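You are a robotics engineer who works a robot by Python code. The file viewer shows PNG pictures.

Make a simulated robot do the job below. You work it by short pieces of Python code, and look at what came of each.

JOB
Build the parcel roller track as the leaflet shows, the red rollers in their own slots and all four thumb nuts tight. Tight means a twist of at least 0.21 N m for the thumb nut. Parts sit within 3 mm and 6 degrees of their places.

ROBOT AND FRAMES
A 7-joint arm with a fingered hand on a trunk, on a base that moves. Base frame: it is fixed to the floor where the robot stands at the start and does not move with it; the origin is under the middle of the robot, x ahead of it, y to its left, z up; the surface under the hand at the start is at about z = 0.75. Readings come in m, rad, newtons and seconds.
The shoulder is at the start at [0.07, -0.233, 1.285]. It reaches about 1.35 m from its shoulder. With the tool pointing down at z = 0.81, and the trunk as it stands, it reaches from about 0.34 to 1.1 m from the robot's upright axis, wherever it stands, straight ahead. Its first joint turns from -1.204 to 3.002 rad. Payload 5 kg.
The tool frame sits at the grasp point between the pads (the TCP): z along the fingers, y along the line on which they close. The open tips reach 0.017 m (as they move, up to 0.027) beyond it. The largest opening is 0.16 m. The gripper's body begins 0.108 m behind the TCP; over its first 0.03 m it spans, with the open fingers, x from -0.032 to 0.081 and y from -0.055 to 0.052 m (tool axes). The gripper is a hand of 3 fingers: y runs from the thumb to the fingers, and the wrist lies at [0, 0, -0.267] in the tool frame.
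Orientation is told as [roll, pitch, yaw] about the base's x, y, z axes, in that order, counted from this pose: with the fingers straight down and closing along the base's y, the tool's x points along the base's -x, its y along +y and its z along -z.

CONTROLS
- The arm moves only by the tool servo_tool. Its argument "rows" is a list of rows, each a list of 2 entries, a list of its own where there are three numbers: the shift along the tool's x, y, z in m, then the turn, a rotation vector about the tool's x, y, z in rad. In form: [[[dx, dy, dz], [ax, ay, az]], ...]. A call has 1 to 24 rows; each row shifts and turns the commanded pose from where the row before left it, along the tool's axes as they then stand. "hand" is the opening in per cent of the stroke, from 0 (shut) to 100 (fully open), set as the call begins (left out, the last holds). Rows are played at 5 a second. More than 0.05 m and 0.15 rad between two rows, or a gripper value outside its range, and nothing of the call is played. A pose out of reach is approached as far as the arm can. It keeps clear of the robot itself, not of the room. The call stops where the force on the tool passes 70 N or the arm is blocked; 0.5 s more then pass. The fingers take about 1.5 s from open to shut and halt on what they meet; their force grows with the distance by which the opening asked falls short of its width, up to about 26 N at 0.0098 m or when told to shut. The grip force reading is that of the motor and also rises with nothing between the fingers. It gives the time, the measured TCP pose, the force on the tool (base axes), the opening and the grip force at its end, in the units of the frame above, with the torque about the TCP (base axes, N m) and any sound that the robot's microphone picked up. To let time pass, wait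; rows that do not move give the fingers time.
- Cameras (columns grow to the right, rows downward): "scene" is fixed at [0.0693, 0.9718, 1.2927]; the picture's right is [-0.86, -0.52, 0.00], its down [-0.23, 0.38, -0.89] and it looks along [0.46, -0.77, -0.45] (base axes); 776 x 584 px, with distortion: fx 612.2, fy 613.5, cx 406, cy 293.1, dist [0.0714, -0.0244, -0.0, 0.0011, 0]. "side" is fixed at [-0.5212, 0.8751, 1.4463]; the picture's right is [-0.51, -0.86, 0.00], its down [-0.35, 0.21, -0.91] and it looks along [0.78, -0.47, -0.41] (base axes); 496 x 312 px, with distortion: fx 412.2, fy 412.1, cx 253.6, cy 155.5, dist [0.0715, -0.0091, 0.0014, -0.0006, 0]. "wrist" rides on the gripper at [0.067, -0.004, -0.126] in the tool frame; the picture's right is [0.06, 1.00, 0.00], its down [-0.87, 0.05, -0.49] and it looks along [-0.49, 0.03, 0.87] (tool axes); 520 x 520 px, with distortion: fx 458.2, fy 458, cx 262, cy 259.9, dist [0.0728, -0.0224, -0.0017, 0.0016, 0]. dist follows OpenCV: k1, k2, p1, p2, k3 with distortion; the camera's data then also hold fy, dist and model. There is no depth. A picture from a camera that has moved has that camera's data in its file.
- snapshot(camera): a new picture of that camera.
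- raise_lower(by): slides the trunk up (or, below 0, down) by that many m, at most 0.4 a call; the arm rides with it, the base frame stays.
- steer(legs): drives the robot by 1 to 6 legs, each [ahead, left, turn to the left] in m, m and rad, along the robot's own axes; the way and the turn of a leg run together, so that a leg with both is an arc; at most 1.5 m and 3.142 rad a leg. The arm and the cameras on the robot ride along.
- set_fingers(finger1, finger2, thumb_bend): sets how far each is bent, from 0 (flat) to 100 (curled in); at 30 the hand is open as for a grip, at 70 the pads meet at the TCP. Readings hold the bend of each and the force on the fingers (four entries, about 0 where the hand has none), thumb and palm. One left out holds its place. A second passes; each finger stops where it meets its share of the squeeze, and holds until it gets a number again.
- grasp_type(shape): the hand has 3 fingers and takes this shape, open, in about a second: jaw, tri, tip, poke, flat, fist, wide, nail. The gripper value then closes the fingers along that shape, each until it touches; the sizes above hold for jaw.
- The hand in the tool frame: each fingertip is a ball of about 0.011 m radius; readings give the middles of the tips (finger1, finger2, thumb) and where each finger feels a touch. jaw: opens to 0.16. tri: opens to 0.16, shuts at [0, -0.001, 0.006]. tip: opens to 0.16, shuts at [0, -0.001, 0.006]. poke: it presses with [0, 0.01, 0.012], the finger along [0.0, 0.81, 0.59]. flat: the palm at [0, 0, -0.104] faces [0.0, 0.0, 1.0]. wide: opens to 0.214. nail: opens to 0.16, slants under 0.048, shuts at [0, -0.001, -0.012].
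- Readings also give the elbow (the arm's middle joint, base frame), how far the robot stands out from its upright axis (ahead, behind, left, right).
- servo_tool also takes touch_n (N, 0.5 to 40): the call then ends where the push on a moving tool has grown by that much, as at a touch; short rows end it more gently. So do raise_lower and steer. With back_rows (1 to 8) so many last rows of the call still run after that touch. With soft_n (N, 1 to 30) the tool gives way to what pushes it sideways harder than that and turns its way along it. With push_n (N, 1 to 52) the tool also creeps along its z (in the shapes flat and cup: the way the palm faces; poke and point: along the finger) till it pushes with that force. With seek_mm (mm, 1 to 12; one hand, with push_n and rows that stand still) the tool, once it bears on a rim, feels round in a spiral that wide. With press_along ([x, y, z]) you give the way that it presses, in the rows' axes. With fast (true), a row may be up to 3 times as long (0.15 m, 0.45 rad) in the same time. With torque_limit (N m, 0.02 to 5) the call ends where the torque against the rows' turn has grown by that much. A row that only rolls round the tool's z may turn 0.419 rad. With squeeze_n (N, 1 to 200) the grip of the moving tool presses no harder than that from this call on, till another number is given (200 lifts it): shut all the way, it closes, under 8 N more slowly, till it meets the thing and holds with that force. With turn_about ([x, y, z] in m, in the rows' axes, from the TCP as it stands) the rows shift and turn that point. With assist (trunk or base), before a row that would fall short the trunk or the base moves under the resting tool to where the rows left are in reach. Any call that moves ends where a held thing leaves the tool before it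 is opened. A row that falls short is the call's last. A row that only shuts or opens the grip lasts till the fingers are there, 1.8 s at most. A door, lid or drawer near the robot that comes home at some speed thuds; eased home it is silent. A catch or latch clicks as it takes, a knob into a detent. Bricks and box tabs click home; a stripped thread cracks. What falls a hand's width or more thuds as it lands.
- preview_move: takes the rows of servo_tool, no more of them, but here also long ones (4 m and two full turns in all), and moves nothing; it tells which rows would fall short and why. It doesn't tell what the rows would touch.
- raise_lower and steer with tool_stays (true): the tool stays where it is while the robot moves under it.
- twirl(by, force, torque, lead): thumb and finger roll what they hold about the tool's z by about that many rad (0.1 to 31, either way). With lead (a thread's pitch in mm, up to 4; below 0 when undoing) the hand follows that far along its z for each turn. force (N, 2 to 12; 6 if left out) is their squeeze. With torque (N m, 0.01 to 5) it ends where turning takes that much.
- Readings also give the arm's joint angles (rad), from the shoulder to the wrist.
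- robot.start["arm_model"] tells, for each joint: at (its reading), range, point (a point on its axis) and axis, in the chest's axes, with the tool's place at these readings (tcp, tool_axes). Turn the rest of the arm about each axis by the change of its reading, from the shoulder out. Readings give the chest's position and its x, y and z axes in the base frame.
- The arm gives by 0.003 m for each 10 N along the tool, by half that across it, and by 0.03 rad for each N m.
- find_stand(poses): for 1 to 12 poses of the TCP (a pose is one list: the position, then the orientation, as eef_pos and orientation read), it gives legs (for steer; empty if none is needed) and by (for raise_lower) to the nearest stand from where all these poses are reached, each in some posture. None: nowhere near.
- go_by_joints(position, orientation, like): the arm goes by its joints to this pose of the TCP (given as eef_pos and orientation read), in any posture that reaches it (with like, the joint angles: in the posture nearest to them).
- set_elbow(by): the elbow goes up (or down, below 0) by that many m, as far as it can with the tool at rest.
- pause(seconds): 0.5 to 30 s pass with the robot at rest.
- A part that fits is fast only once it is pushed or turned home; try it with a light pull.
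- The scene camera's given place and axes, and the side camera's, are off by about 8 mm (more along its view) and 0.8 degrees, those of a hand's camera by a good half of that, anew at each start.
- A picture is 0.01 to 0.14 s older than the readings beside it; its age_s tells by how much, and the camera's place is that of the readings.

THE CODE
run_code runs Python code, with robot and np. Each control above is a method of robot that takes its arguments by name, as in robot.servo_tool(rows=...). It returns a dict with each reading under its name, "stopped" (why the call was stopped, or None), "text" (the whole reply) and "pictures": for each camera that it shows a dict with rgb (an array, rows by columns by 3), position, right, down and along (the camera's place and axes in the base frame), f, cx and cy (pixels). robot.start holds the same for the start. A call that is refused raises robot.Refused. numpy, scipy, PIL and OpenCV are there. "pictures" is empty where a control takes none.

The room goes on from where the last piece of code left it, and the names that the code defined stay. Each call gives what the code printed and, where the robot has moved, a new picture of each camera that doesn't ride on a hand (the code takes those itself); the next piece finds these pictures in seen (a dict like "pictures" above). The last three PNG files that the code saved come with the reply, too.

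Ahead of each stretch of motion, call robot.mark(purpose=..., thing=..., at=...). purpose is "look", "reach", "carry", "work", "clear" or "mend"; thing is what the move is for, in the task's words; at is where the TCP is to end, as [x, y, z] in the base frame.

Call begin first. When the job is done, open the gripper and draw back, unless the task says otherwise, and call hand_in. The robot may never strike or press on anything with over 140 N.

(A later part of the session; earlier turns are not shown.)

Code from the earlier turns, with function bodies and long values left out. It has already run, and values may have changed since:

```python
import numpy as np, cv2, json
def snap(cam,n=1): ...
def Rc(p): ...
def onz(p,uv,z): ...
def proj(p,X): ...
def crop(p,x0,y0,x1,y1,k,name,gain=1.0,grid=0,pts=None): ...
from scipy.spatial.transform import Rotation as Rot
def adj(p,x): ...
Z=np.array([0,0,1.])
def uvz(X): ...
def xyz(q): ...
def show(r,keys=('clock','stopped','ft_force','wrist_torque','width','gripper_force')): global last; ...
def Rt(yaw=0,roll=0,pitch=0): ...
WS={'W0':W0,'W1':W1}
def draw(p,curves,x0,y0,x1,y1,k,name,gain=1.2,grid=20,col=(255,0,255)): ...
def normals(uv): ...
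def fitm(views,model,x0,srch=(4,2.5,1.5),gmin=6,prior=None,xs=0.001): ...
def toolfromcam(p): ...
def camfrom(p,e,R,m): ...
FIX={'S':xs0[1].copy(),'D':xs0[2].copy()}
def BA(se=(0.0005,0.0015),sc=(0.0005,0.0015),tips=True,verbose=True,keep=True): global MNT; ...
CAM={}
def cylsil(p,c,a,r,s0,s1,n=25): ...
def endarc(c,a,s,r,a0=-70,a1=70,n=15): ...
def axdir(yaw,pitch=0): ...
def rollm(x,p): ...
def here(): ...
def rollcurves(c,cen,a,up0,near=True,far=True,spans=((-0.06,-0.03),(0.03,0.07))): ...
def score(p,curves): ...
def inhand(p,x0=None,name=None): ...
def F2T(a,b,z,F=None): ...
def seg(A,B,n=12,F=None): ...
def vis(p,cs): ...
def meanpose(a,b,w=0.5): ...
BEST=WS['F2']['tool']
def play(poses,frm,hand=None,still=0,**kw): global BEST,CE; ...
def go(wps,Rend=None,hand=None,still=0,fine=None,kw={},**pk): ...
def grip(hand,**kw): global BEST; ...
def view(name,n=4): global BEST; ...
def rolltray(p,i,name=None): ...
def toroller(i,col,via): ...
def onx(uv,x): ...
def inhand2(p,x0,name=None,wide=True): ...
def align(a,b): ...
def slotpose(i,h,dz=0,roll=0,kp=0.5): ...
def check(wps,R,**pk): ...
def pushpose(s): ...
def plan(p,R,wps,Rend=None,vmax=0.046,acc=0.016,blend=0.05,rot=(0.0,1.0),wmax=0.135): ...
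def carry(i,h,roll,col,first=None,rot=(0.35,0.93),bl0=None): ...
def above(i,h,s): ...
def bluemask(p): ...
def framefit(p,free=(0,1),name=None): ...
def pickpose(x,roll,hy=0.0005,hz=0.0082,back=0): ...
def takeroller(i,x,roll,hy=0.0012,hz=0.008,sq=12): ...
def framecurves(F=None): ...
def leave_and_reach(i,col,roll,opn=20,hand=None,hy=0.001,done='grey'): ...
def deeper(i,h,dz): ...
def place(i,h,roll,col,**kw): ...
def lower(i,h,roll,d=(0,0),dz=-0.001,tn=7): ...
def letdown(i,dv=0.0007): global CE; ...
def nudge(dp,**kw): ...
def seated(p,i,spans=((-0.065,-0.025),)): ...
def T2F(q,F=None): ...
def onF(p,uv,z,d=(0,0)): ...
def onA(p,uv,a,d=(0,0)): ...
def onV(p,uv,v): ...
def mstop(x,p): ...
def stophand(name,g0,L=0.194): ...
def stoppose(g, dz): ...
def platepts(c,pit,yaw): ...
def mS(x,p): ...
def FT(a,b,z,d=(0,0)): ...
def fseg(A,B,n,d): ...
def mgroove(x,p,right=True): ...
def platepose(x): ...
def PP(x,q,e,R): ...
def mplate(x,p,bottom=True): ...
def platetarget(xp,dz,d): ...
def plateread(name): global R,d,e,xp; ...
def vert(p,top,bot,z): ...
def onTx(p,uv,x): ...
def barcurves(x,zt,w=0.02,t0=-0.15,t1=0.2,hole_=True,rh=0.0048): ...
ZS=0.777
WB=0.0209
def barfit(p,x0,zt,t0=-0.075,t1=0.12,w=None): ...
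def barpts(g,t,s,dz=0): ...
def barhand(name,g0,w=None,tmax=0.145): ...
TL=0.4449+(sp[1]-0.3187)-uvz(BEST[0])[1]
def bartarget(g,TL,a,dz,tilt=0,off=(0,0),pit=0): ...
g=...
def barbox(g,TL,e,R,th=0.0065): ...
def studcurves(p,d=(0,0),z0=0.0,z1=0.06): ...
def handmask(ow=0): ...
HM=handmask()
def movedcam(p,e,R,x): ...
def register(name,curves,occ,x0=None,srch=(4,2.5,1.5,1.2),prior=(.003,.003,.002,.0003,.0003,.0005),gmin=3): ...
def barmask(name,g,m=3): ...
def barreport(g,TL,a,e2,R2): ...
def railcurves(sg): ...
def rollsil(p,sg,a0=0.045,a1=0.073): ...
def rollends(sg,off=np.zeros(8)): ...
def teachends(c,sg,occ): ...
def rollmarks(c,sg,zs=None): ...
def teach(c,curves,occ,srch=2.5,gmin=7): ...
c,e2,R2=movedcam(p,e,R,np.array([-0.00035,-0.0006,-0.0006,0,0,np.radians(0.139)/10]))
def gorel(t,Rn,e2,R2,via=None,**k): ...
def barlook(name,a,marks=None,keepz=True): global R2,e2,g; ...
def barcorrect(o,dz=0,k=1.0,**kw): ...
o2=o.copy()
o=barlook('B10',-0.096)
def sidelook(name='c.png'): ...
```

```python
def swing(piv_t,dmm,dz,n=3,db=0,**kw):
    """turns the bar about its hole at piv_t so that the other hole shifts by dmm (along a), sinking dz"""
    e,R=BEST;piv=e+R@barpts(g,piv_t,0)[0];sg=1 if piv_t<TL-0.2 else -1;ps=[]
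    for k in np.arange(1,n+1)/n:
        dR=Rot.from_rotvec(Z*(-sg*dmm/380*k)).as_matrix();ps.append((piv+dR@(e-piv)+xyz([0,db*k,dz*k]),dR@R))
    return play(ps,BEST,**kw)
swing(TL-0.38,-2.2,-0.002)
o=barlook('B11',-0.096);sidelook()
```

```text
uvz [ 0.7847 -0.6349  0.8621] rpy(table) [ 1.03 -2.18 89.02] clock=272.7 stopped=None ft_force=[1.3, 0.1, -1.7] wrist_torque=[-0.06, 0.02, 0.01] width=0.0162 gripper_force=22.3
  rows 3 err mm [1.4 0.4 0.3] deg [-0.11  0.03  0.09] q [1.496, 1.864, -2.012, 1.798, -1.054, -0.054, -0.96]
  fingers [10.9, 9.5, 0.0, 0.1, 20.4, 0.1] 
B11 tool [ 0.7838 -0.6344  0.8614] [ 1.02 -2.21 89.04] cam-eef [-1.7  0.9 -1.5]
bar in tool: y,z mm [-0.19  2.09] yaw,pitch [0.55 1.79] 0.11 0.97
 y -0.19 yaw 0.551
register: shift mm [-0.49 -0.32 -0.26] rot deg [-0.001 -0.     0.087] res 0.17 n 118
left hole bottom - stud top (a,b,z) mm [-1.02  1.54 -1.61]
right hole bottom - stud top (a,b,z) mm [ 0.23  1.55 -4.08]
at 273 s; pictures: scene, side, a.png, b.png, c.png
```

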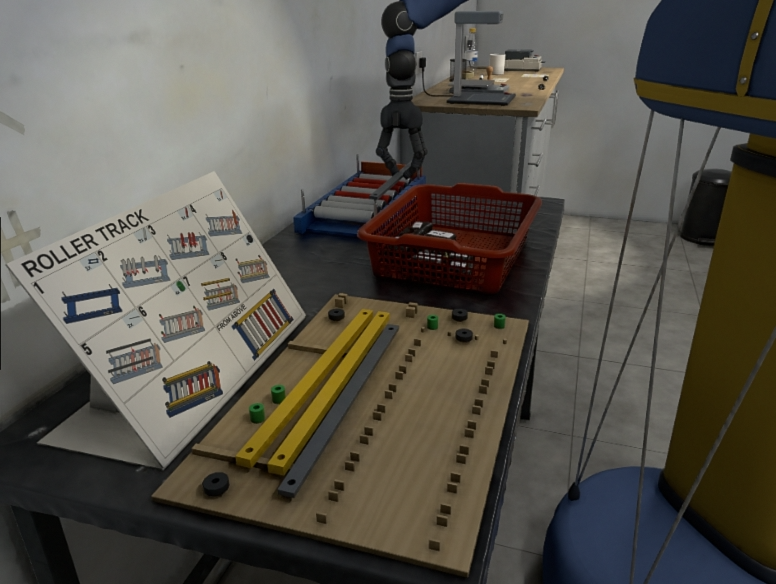

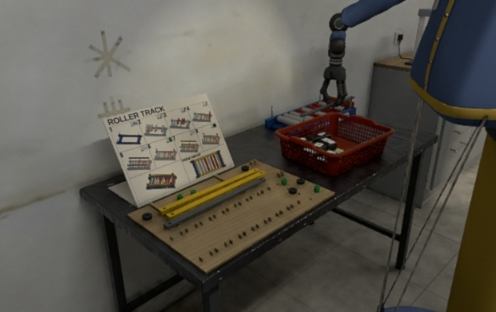

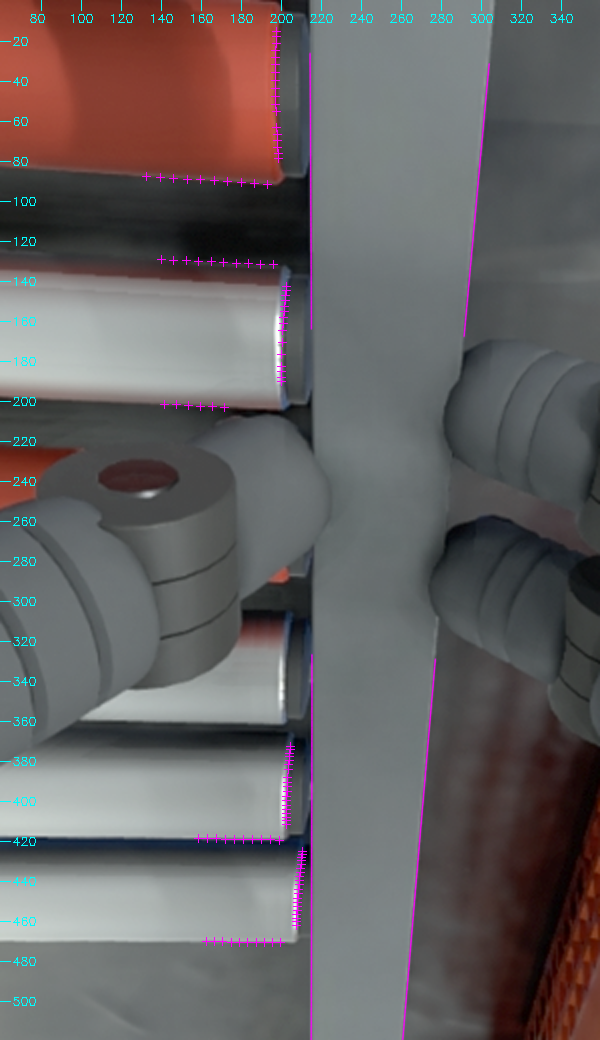

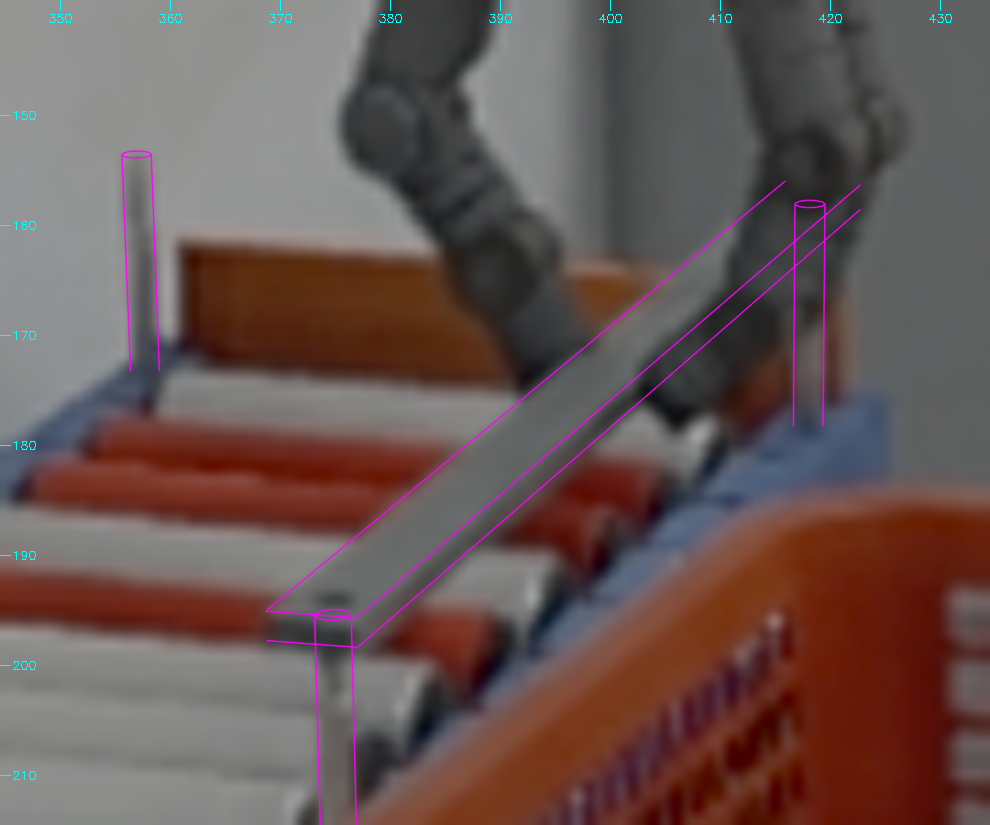

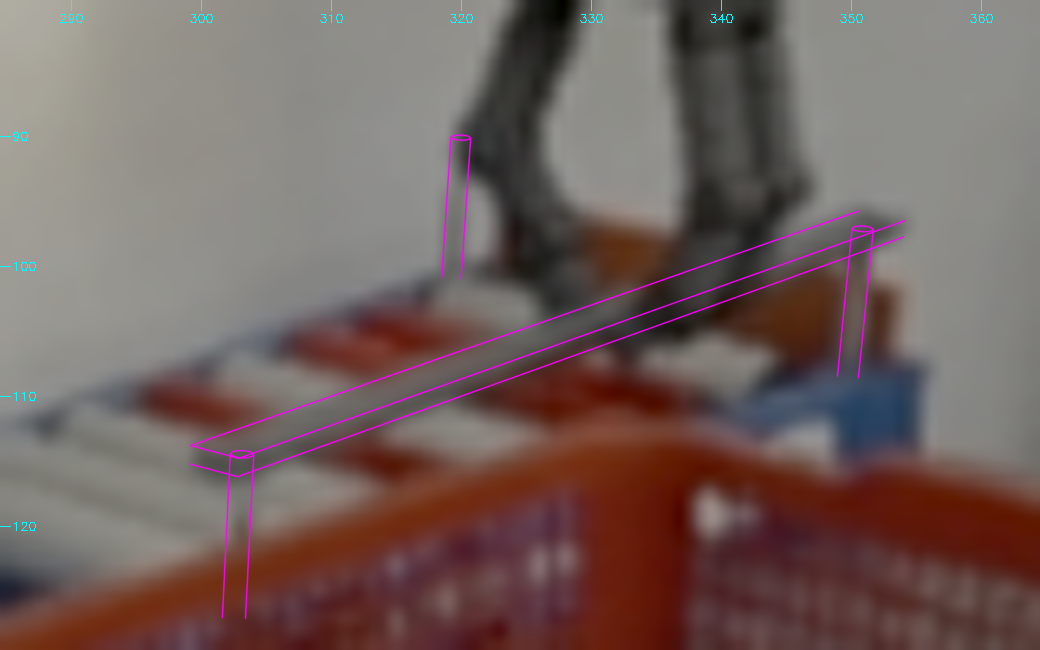

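```python
b=uvz(BEST[0]);go([b+[0.0002,-0.0005,-0.010]],BEST[1],fine=True,acc=0.004,vmax=0.005,kw=dict(touch_n=7))
o=barlook('B12',-0.096);sidelook()
```

```text
uvz [ 0.7835 -0.6358  0.8499] rpy(table) [ 1.15 -2.23 88.96] clock=273.8 stopped=None ft_force=[0.4, 0.0, -2.0] wrist_torque=[-0.07, 0.01, -0.02] width=0.0162 gripper_force=22.4
  rows 4 err mm [-0.5 -0.9 -1.5] deg [ 0.02  0.13 -0.07] q [1.487, 1.852, -2.033, 1.787, -1.025, -0.052, -0.96]
  fingers [10.9, 9.5, 0.0, 0.0, 20.4, 0.0] 
B12 tool [ 0.7822 -0.6351  0.8504] [ 1.16 -2.26 89.02] cam-eef [-2.7  1.5  1. ]
bar in tool: y,z mm [-0.25  1.95] yaw,pitch [0.39 1.86] 0.11 0.97
 y -0.25 yaw 0.387
register: shift mm [ 0.69 -0.35 -0.69] rot deg [0.    0.    0.167] res 0.25 n 114
left hole bottom - stud top (a,b,z) mm [ -1.09   0.85 -12.81]
right hole bottom - stud top (a,b,z) mm [ -0.5    0.86 -15.62]
at 274 s; pictures: scene, side, a.png, b.png, c.png
```

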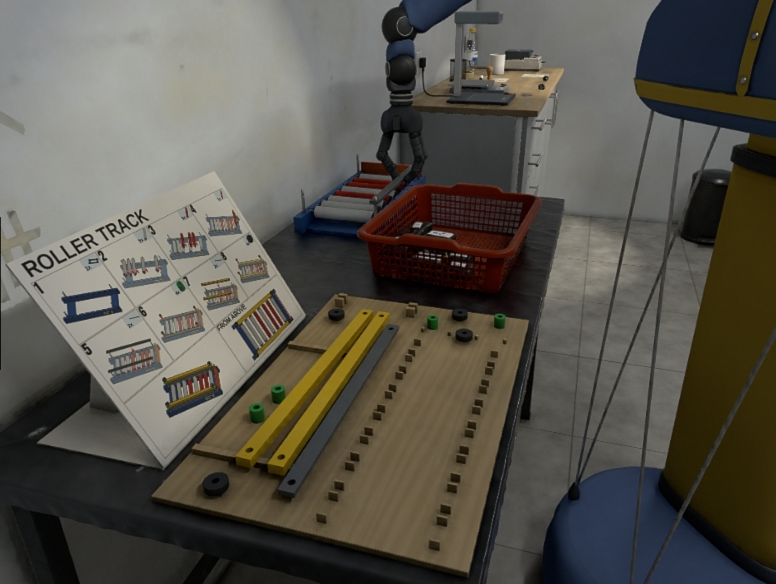

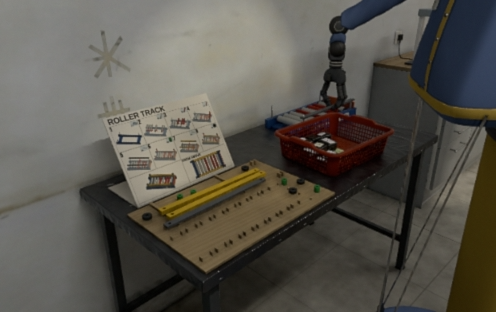

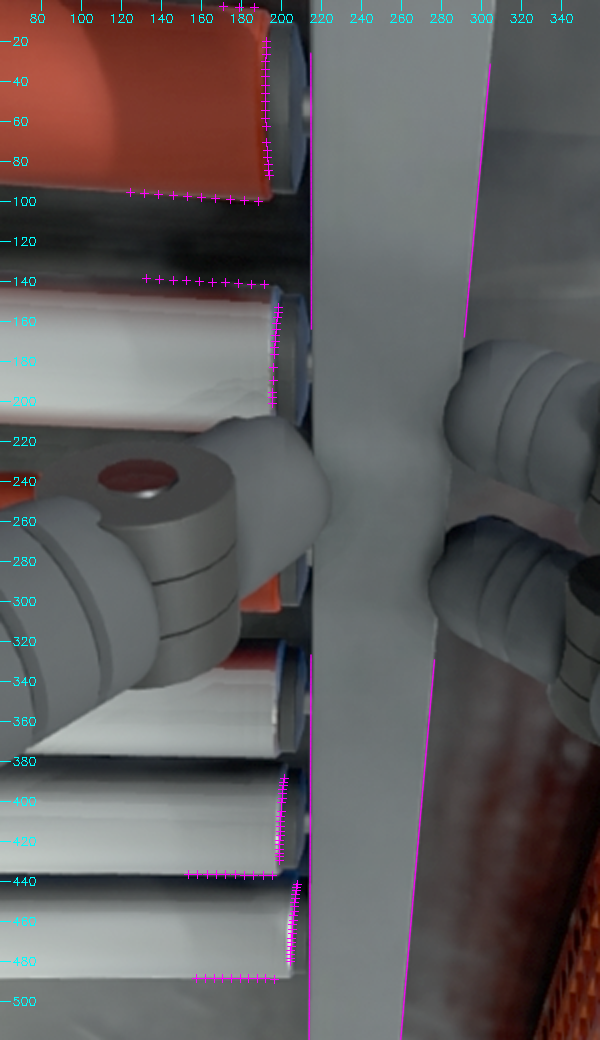

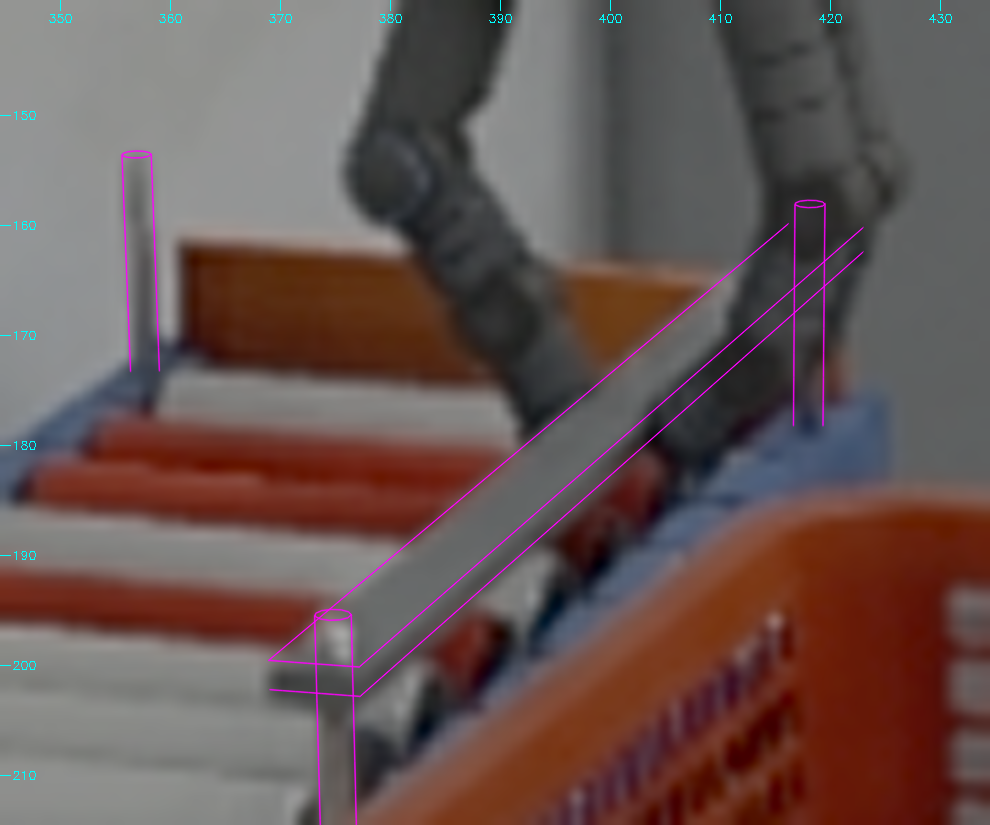

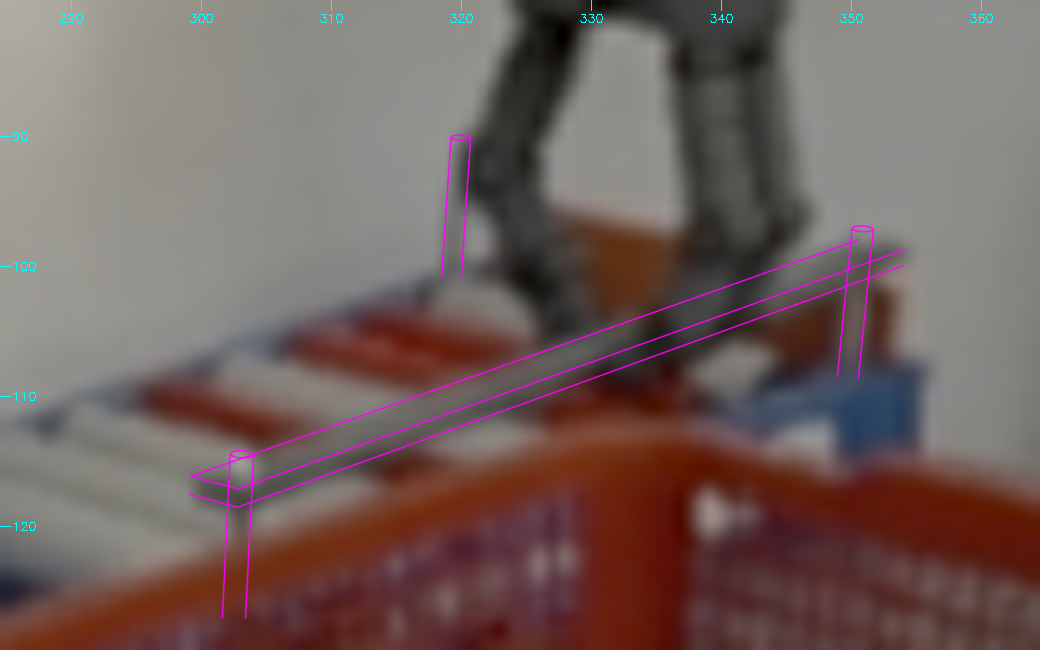

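```python
b=uvz(BEST[0]);go([b+[0.0005,0,-0.027]],BEST[1],fine=True,acc=0.004,vmax=0.005,kw=dict(touch_n=7))
o=barlook('B13',-0.096)
robot.mark(purpose='clear',thing='grey strip',at=list(BEST[0]+[0,0,0.05]))
grip(18,squeeze_n=200);print(last.get('sound'),last['text'][-300:])
p=view('B14');crop(p,0,0,520,520,2,'a.png',1.4,20)
S=adj(snap('scene',8),FIX['S']);crop(S,290,140,440,245,7,'b.png',1.6,10)
```

```text
uvz [ 0.7844 -0.6363  0.8243] rpy(table) [ 1.15 -2.23 88.96] clock=275.6 stopped=None ft_force=[-0.4, -0.2, -2.4] wrist_torque=[-0.03, -0.06, 0.0] width=0.0162 gripper_force=21.9
  rows 7 err mm [ 1.8 -1.2  0.9] deg [-0.03 -0.01 -0.06] q [1.464, 1.819, -2.082, 1.758, -0.953, -0.045, -0.96]
  fingers [11.1, 9.6, 0.0, 0.0, 20.4, 0.1] 
B13 tool [ 0.784  -0.6358  0.8244] [ 1.11 -2.22 88.96] cam-eef [-0.9  1.   0.2]
bar in tool: y,z mm [-0.31  1.71] yaw,pitch [0.34 2.21] 0.08 0.98
 y -0.31 yaw 0.343
register: shift mm [-0.54  0.15 -0.83] rot deg [-0.001  0.    -0.227] res 0.25 n 96
left hole bottom - stud top (a,b,z) mm [  1.42   0.63 -39.11]
right hole bottom - stud top (a,b,z) mm [ -1.27   0.65 -41.64]
uvz [ 0.7845 -0.636   0.8245] rpy(table) [ 1.15 -2.35 88.96] clock=276.8 stopped=None ft_force=[0.0, 0.5, 0.7] wrist_torque=[0.04, 0.02, -0.01] width=0.0279 gripper_force=0.0
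  fingers [0.0, 0.0, 0.1, 0.0, 0.0, 0.0] 
  tips [[0.0151, 0.0252, 0.0065], [-0.0155, 0.0243, 0.0066], [0.0002, -0.0268, 0.0049]]
None about the tool's z of: [4.014, -2.094]
trunk travel left (down, up): [-0.836, 0.104]
robot x, y, heading: [0.0686, -0.1865, 0.941]
stands out: [0.382, 0.28, 0.28, 0.909]
chest position: [0.076, -0.192, 1.4411]
chest axes: [[0.5895, 0.8078, -0.0009], [-0.8078, 0.5895, 0.0069], [0.0061, -0.0033, 1.0]]
B14 tool [ 0.784  -0.6355  0.8246] [ 1.09 -2.32 88.97] cam-eef [-0.9  0.9  0.2]
at 277 s; pictures: scene, side, a.png, b.png
```

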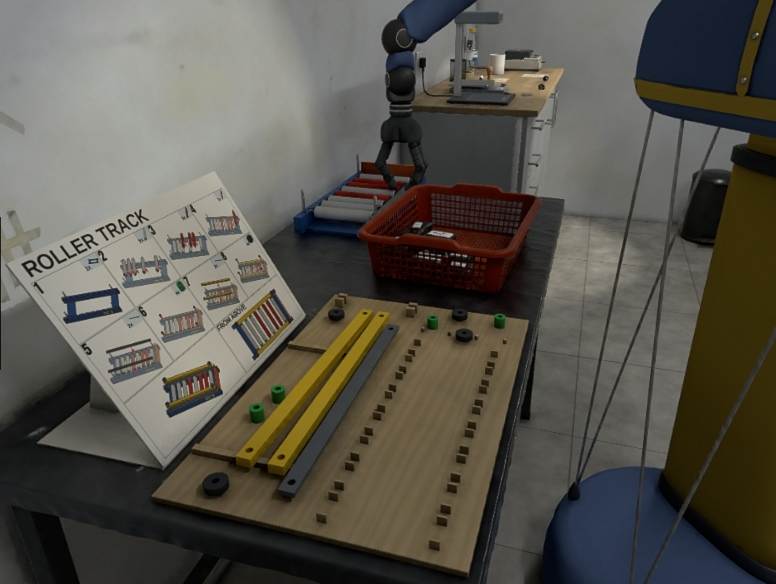

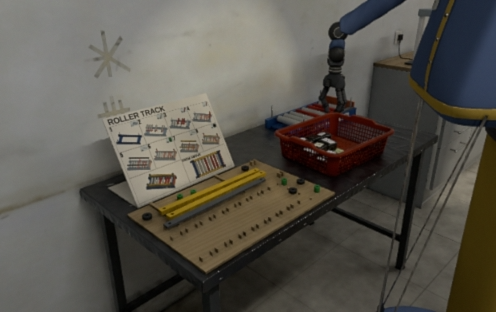

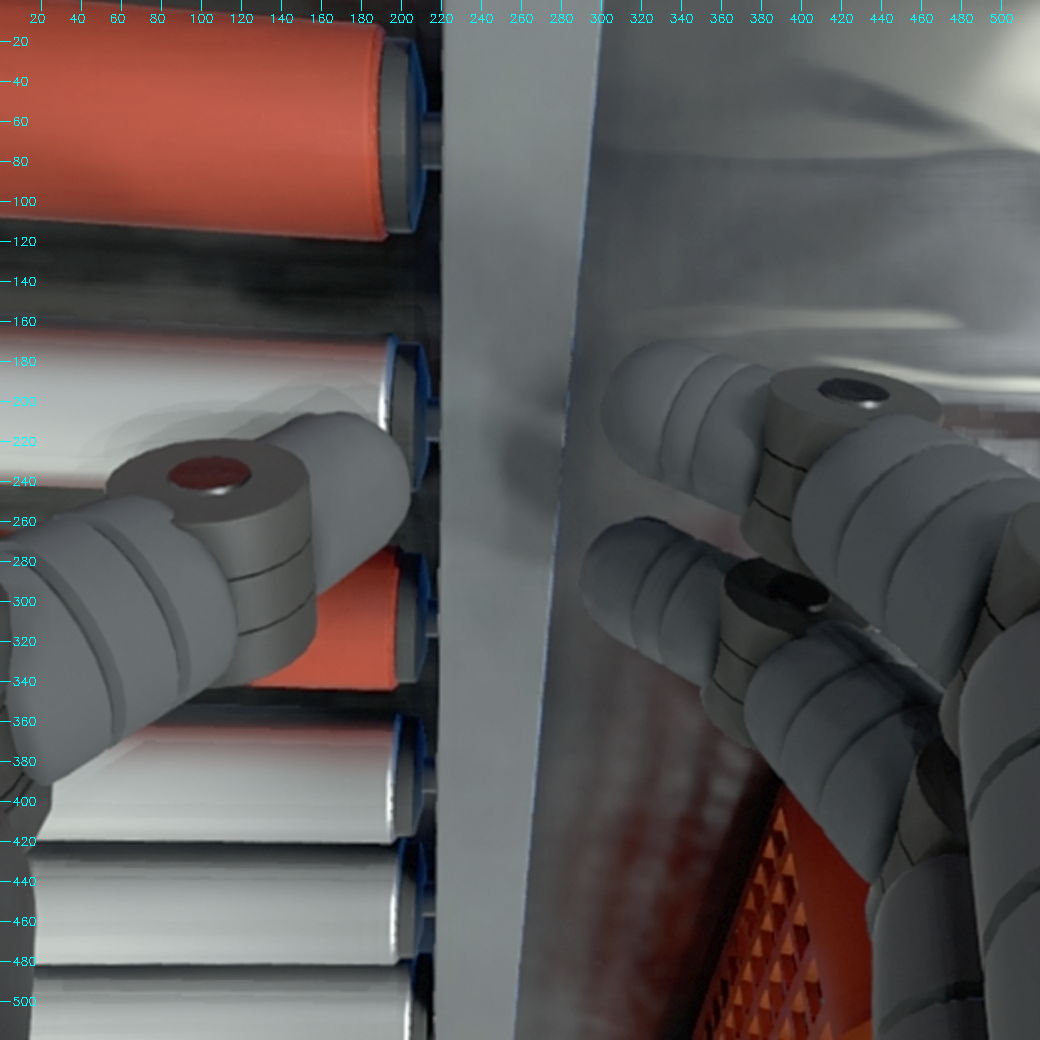

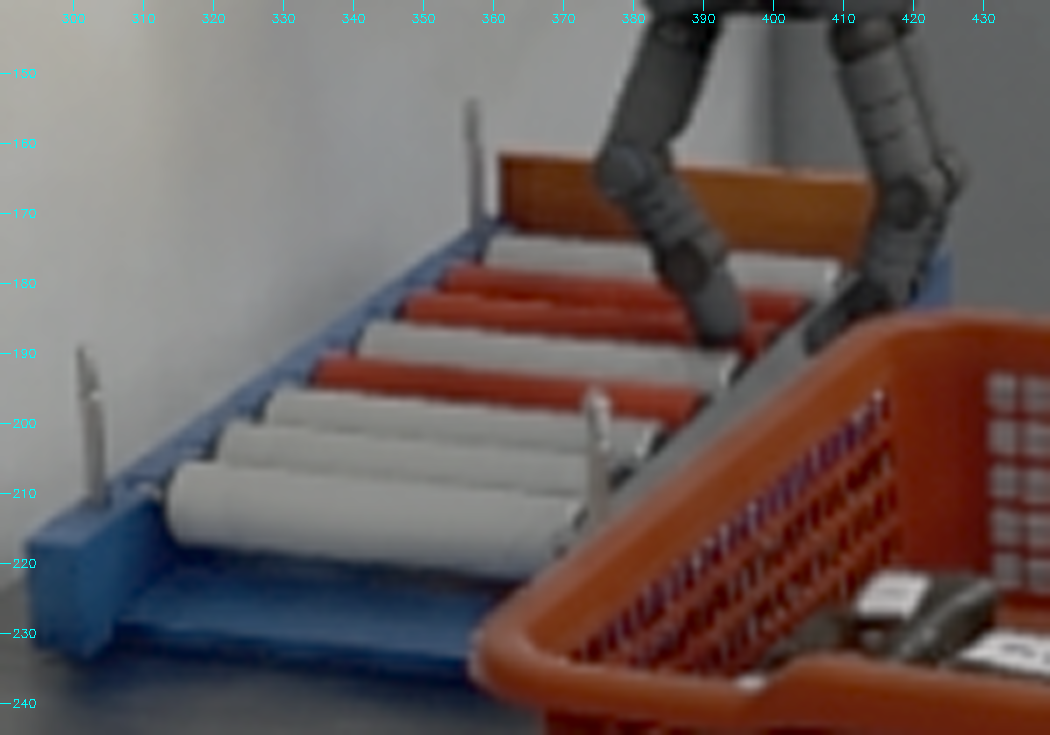

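```python
g2,cs=barhand('B14',[0,0.023,0.0008,0.004]);e,R=WS['B14']['tool'];print([np.round(1000*T2F(uvz(e+R@barpts(g2,t,0)[0])),1) for t in(-0.06,0,0.14)])
D=adj(snap('side',16),FIX['D']);S=adj(snap('scene',12),FIX['S'])
def batt(v,u0=0.58,u1=0.62): return [xyz(np.linspace((u0,v+s,z),(u1,v+s,z),5)) for s in(-0.005,0.005) for z in(0.759,)]
draw(D,[[proj(D,xyz([0.585,v,0.759]))] for v in(0.135,0.402)],155,165,275,235,9,'a.png',1.6,10)
draw(S,[[proj(S,xyz([0.585,v,0.759]))] for v in(0.135,0.402)],260,330,400,500,6,'b.png',1.6,10)
for k in('W0','W1','W2','W3','W4','W5','W6','W7','R2a','R8a','R7a'):
    print(k,uvz(CAM[k]['position']),[np.round(proj(CAM[k],xyz([0.585,v,0.759]))).tolist() for v in(0.135,0.402)])
```

```text
bar in tool: y,z mm [-0.24 19.63] yaw,pitch [0.33 1.8 ] 0.16 1.0
[array([ -95.9, -244.2,    9.9]), array([ -95.7, -184.2,   10.5]), array([-95.3, -44.2,  11.7])]
W0 [0.3155 0.3099 1.2178] [[158.0, 289.0], [385.0, 251.0]]
W1 [0.3184 0.3084 1.2181] [[159.0, 288.0], [386.0, 249.0]]
W2 [0.3877 0.4287 1.0536] [[-167.0, 278.0], [208.0, 293.0]]
W3 [0.4134 0.4462 0.9327] [[-423.0, 363.0], [153.0, 383.0]]
W4 [0.4119 0.4469 0.9091] [[-487.0, 393.0], [138.0, 419.0]]
W5 [0.4102 0.4478 0.9325] [[-424.0, 367.0], [150.0, 386.0]]
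W6 [0.4124 0.4491 0.9038] [[-497.0, 407.0], [134.0, 429.0]]
W7 [0.4114 0.4484 0.9213] [[-460.0, 376.0], [141.0, 400.0]]
R2a [0.4153 0.399  0.9364] [[-292.0, 352.0], [255.0, 378.0]]
R8a [0.413  0.0863 0.9308] [[345.0, 395.0], [898.0, 438.0]]
R7a [0.4122 0.1673 0.9259] [[240.0, 392.0], [881.0, 515.0]]
at 277 s; pictures: a.png, b.png
```

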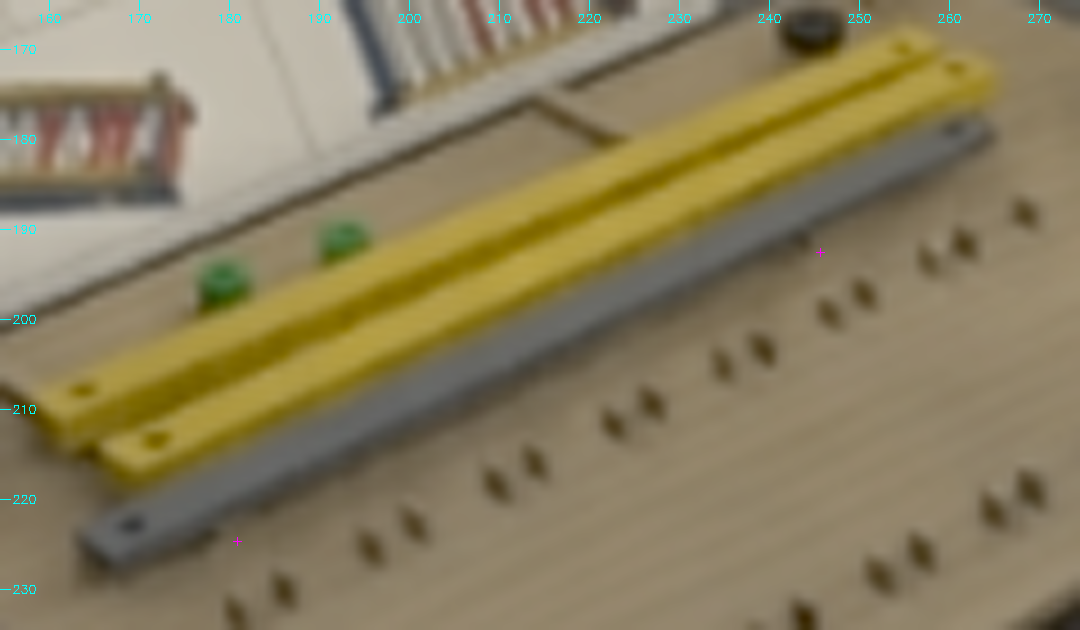

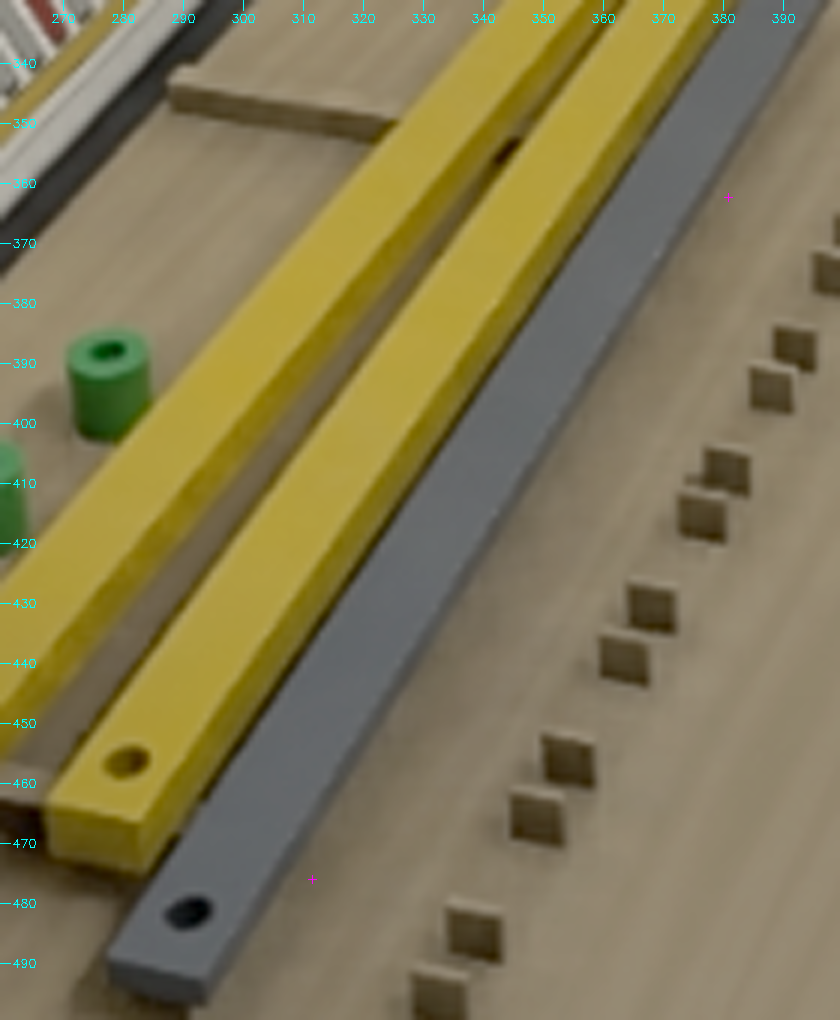

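```python
draw(CAM['R7a'],[[proj(CAM['R7a'],xyz([u,0.135,0.759]))] for u in(0.585,0.595)],170,340,330,500,6,'a.png',1.6,10)
draw(CAM['R2a'],[[proj(CAM['R2a'],xyz([u,0.402,0.759]))] for u in(0.585,0.595)],170,330,370,520,5,'b.png',1.6,10)
```

```text
at 277 s; pictures: a.png, b.png
```

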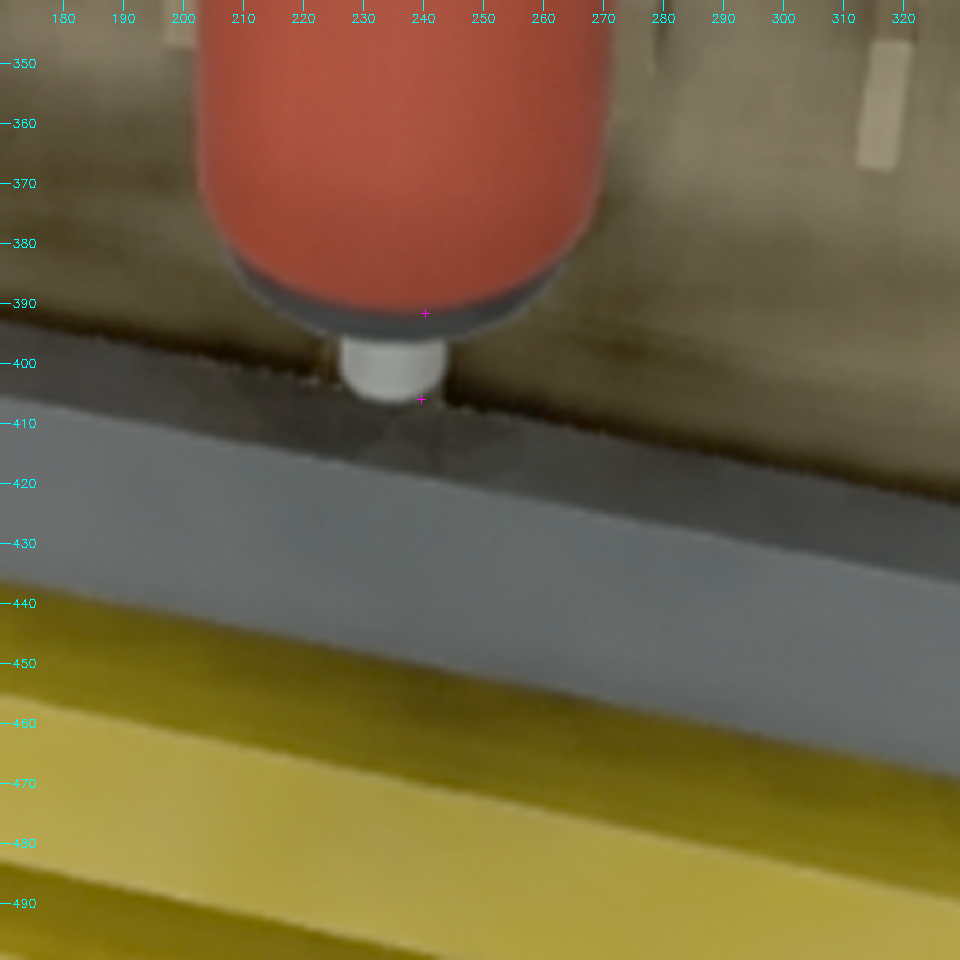

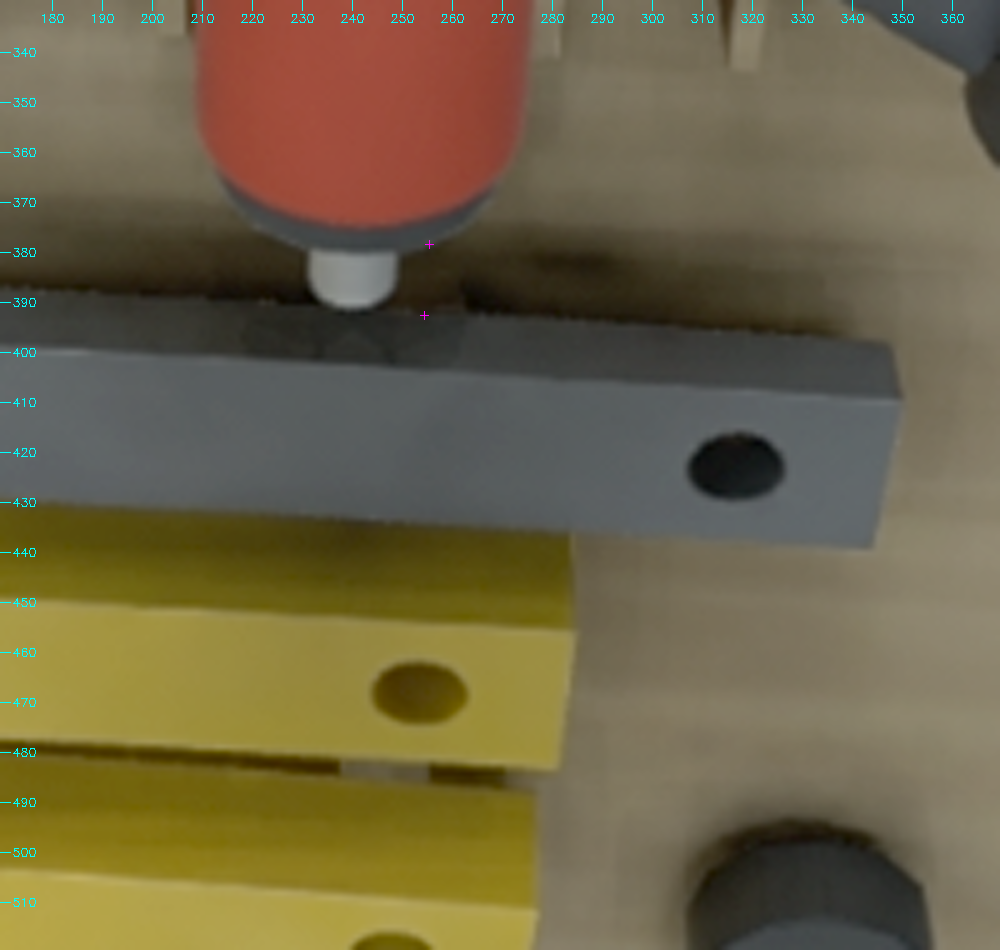

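```python
b=uvz(BEST[0]);R=Rt(90,0);t=np.array([0.571,0.203,0.85])
robot.mark(purpose='reach',thing='grey strip',at=list(xyz([0.595,0.24,0.778])))
wps=[(b[0],b[1],0.925),(t[0]+0.004,t[1]-0.01,0.915),t]
pk=dict(blend=[0.05,0.05],rot=(0.2,0.8),vmax=0.049,acc=0.018)
if check(wps,R,**pk):
    go(wps,R,hand=22,**pk)
    p=view('A1');crop(p,0,0,520,520,2,'a.png',1.3,20);print(last['fingertips'])
```

```text
preview: every row is in reach
uvz [0.5706 0.2    0.8451] rpy(table) [-0.17  0.06 90.28] clock=282.6 stopped=None ft_force=[0.2, 0.9, -0.9] wrist_torque=[0.01, -0.01, 0.04] width=0.0352 gripper_force=0.0
  rows 23 err mm [-0.4 -3.  -4.9] deg [-0.06 -0.17  0.28] q [1.461, 0.408, -1.936, 1.777, -1.194, -0.188, 0.466]
  fingers [0.0, 0.0, 0.0, 0.1, 0.1, 0.0] 
A1 tool [0.5695 0.2006 0.8451] [-0.2   0.06 90.31] cam-eef [-2.   1.2  0. ]
[[0.0154, 0.0282, 0.0063], [-0.0146, 0.0285, 0.0059], [0.0006, -0.0301, 0.0053]]
at 283 s; pictures: scene, side, a.png
```

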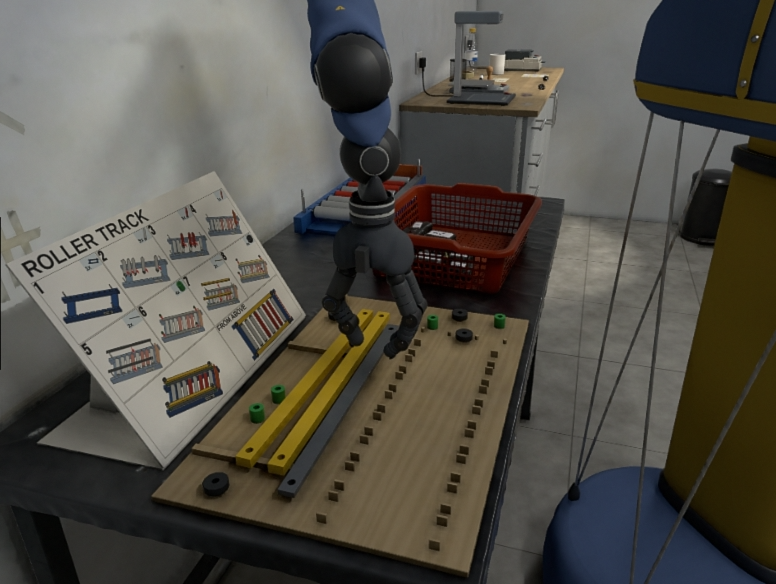

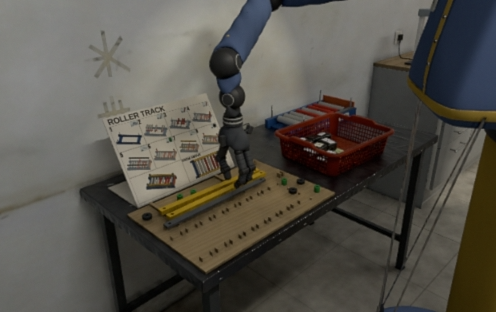

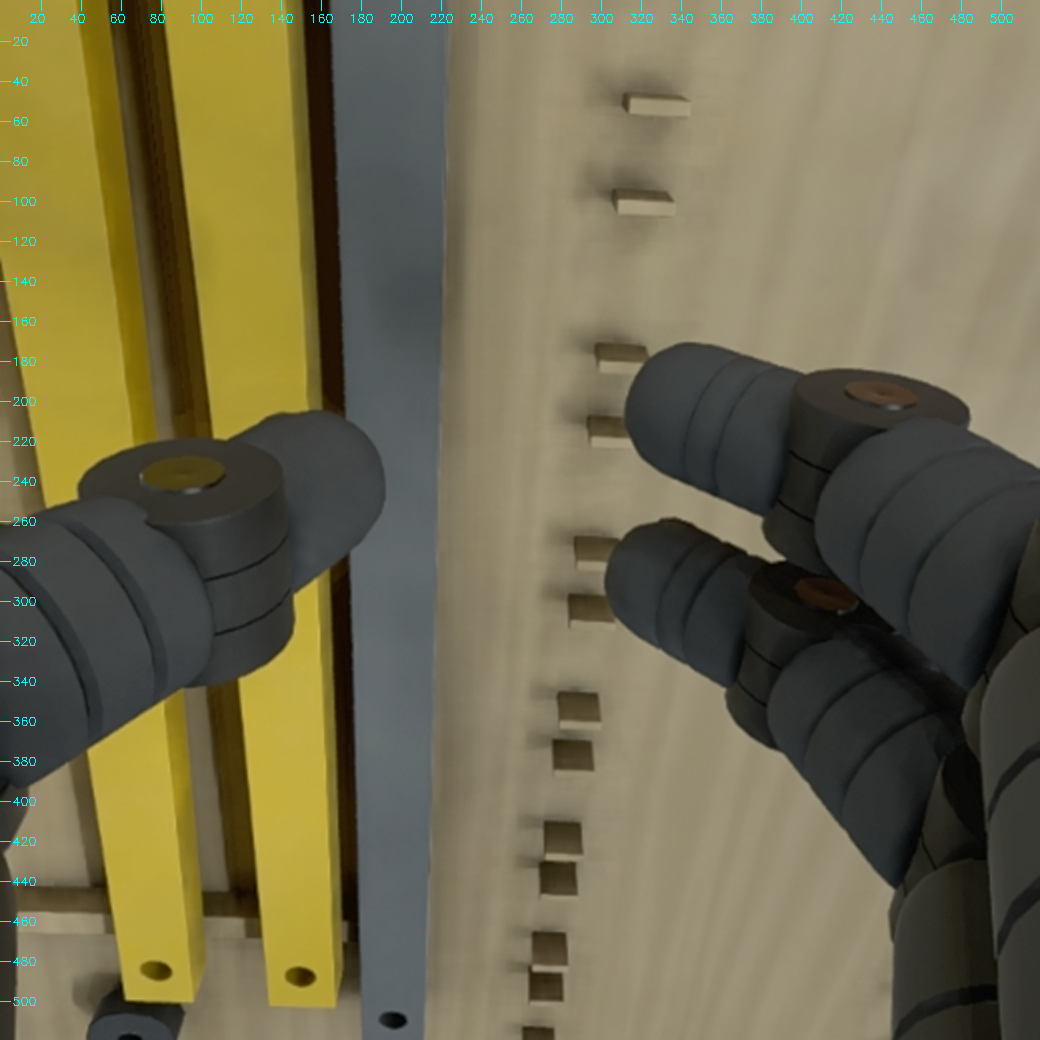

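```python
p=CAM['A1'];ZR_=0.783
def barfull(p,x0,zt,t0,t1,occ=None,srch=(5,3,2,1.5),hole_=True):
    cs0=barcurves(x0,zt,WB,t0,t1,hole_);keep=[]
    for c in cs0:
        cc=(c-p['position'])@Rc(p).T;m=(cc[:,2]>0.02)&(np.abs(cc[:,:2])<0.6*cc[:,2:]).all(1);q=np.clip(proj(p,c).round().astype(int),0,519)
        keep.append(m&~HM[q[:,1],q[:,0]])
    f=lambda x,p:[c[m] for c,m in zip(barcurves(x,zt,x[3],t0,t1,hole_),keep) if m.sum()>2]
    x,er,fr=fitm(p,f,list(x0[:3])+[WB],srch,gmin=2.5,prior=[.05,.05,.01,.002]);print('left hole',np.round(x[:2],4),'yaw',np.degrees(x[2]*10).round(2),'w',round(x[3]*1000,2),round(er,2),round(fr,2))
    return x,[proj(p,c) for c in f(x,p)]
xs,c1=barfull(p,[0.5950,0.4345,-0.0002],ZS,-0.12,0.2)
xa,c2=barfull(p,[0.6225,0.405,-0.0002],ZR_,-0.09,0.2,srch=(3,2,1.5))
xb_,c3=barfull(p,[0.6663,0.4043,-0.0036],ZR_,-0.09,0.2,srch=(3,2,1.5))
draw(p,c1+c2+c3,0,0,520,520,2,'a.png',1.3)
for top,bot in(((314.5,54.5),(311,45)),((279,360),(278.3,345)),((299.5,360.5),(298.5,346)),((271.7,426),(271.5,410))):
    B=uvz(onz(p,bot,0.759));zs=np.arange(0.76,0.79,0.0005);print(B,zs[np.argmin([np.linalg.norm(proj(p,xyz([B[0],B[1],z]))-top) for z in zs])])
print([uvz(onz(p,uv,0.771)) for uv in((329,53),(323,103),(311,182),(288,280),(289,362),(281,428))])
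```

```text
left hole [0.5946 0.4342] yaw -0.06 w 20.93 0.21 0.96
left hole [0.6225 0.4041] yaw -0.2 w 20.93 0.11 0.98
left hole [0.6662 0.4031] yaw -2.08 w 20.9 0.16 0.9
[0.5494 0.1496 0.759 ] 0.7844999999999973
[0.5494 0.3062 0.759 ] 0.7714999999999987
[0.5377 0.3061 0.759 ] 0.7709999999999988
[0.5493 0.3586 0.759 ] 0.7714999999999987
[array([0.5434, 0.151 , 0.771 ]), array([0.5431, 0.1692, 0.771 ]), array([0.5439, 0.2027, 0.771 ]), array([0.5492, 0.2544, 0.771 ]), array([0.5437, 0.3079, 0.771 ]), array([0.5437, 0.3604, 0.771 ])]
at 283 s; pictures: a.png
```

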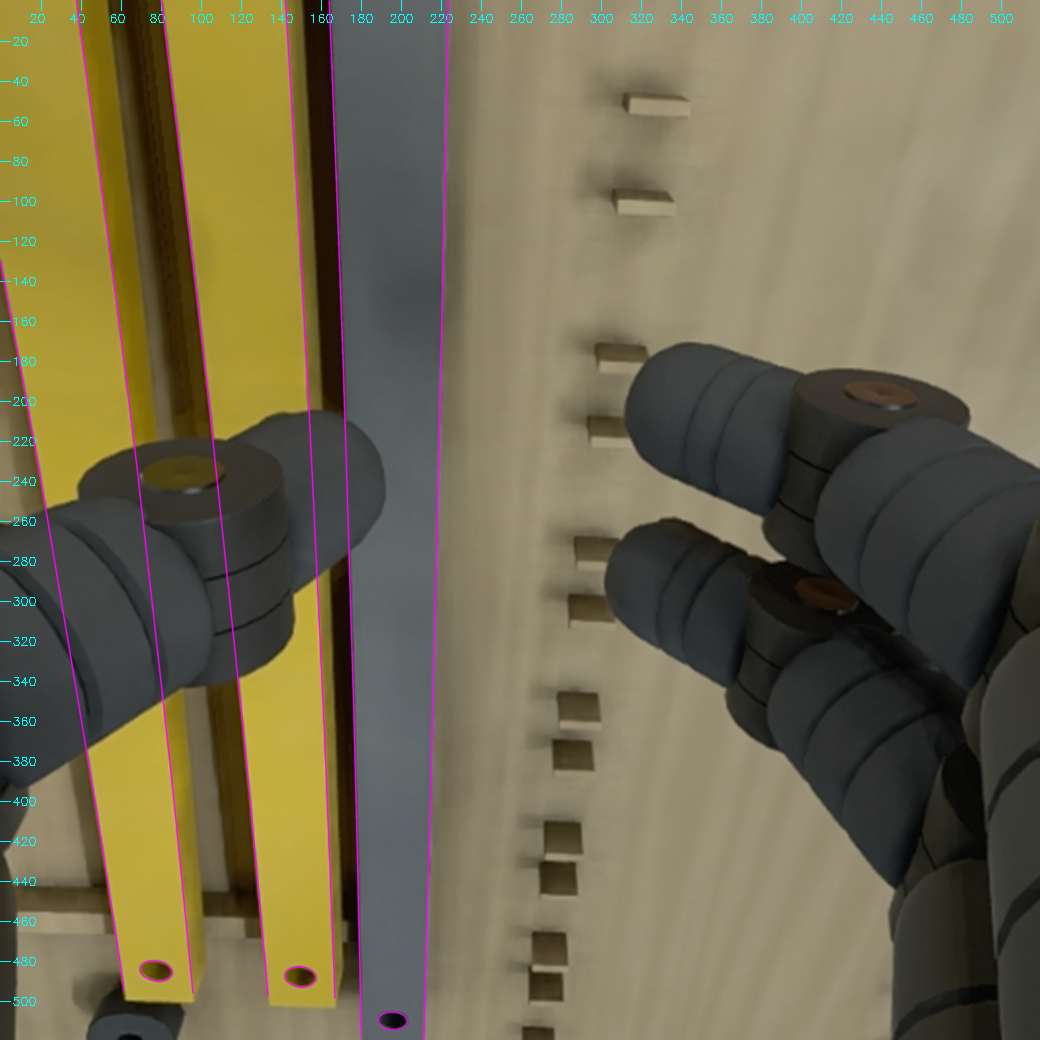

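```python
b=uvz(BEST[0]);go([(0.5685,0.201,0.7965)],Rt(90,0),fine=True,acc=0.009)
p=view('A2')
xs2,w=barfit(p,xs[:3],ZS,-0.1,0.1)
e,R=BEST;print('thumb',uvz(e+R@np.array(last['fingertips'][2])))
```

```text
uvz [0.5697 0.2032 0.7978] rpy(table) [-0.17  0.06 89.59] clock=284.1 stopped=None ft_force=[-0.7, 1.3, -0.7] wrist_torque=[0.03, -0.02, -0.03] width=0.0352 gripper_force=0.1
  rows 5 err mm [1.2 2.2 1.3] deg [-0.06 -0.17 -0.41] q [1.401, 0.393, -1.953, 1.712, -1.152, -0.222, 0.426]
  fingers [0.0, 0.0, 0.0, 0.0, 0.0, 0.0] 
A2 tool [0.5696 0.2037 0.7978] [-0.17  0.07 89.64] cam-eef [-0.3  1.   0.1]
bar: left hole u 0.595 yaw -0.21 width 20.79 0.12 0.96
thumb [0.5997 0.2029 0.7926]
at 284 s; pictures: scene, side, a.png
```

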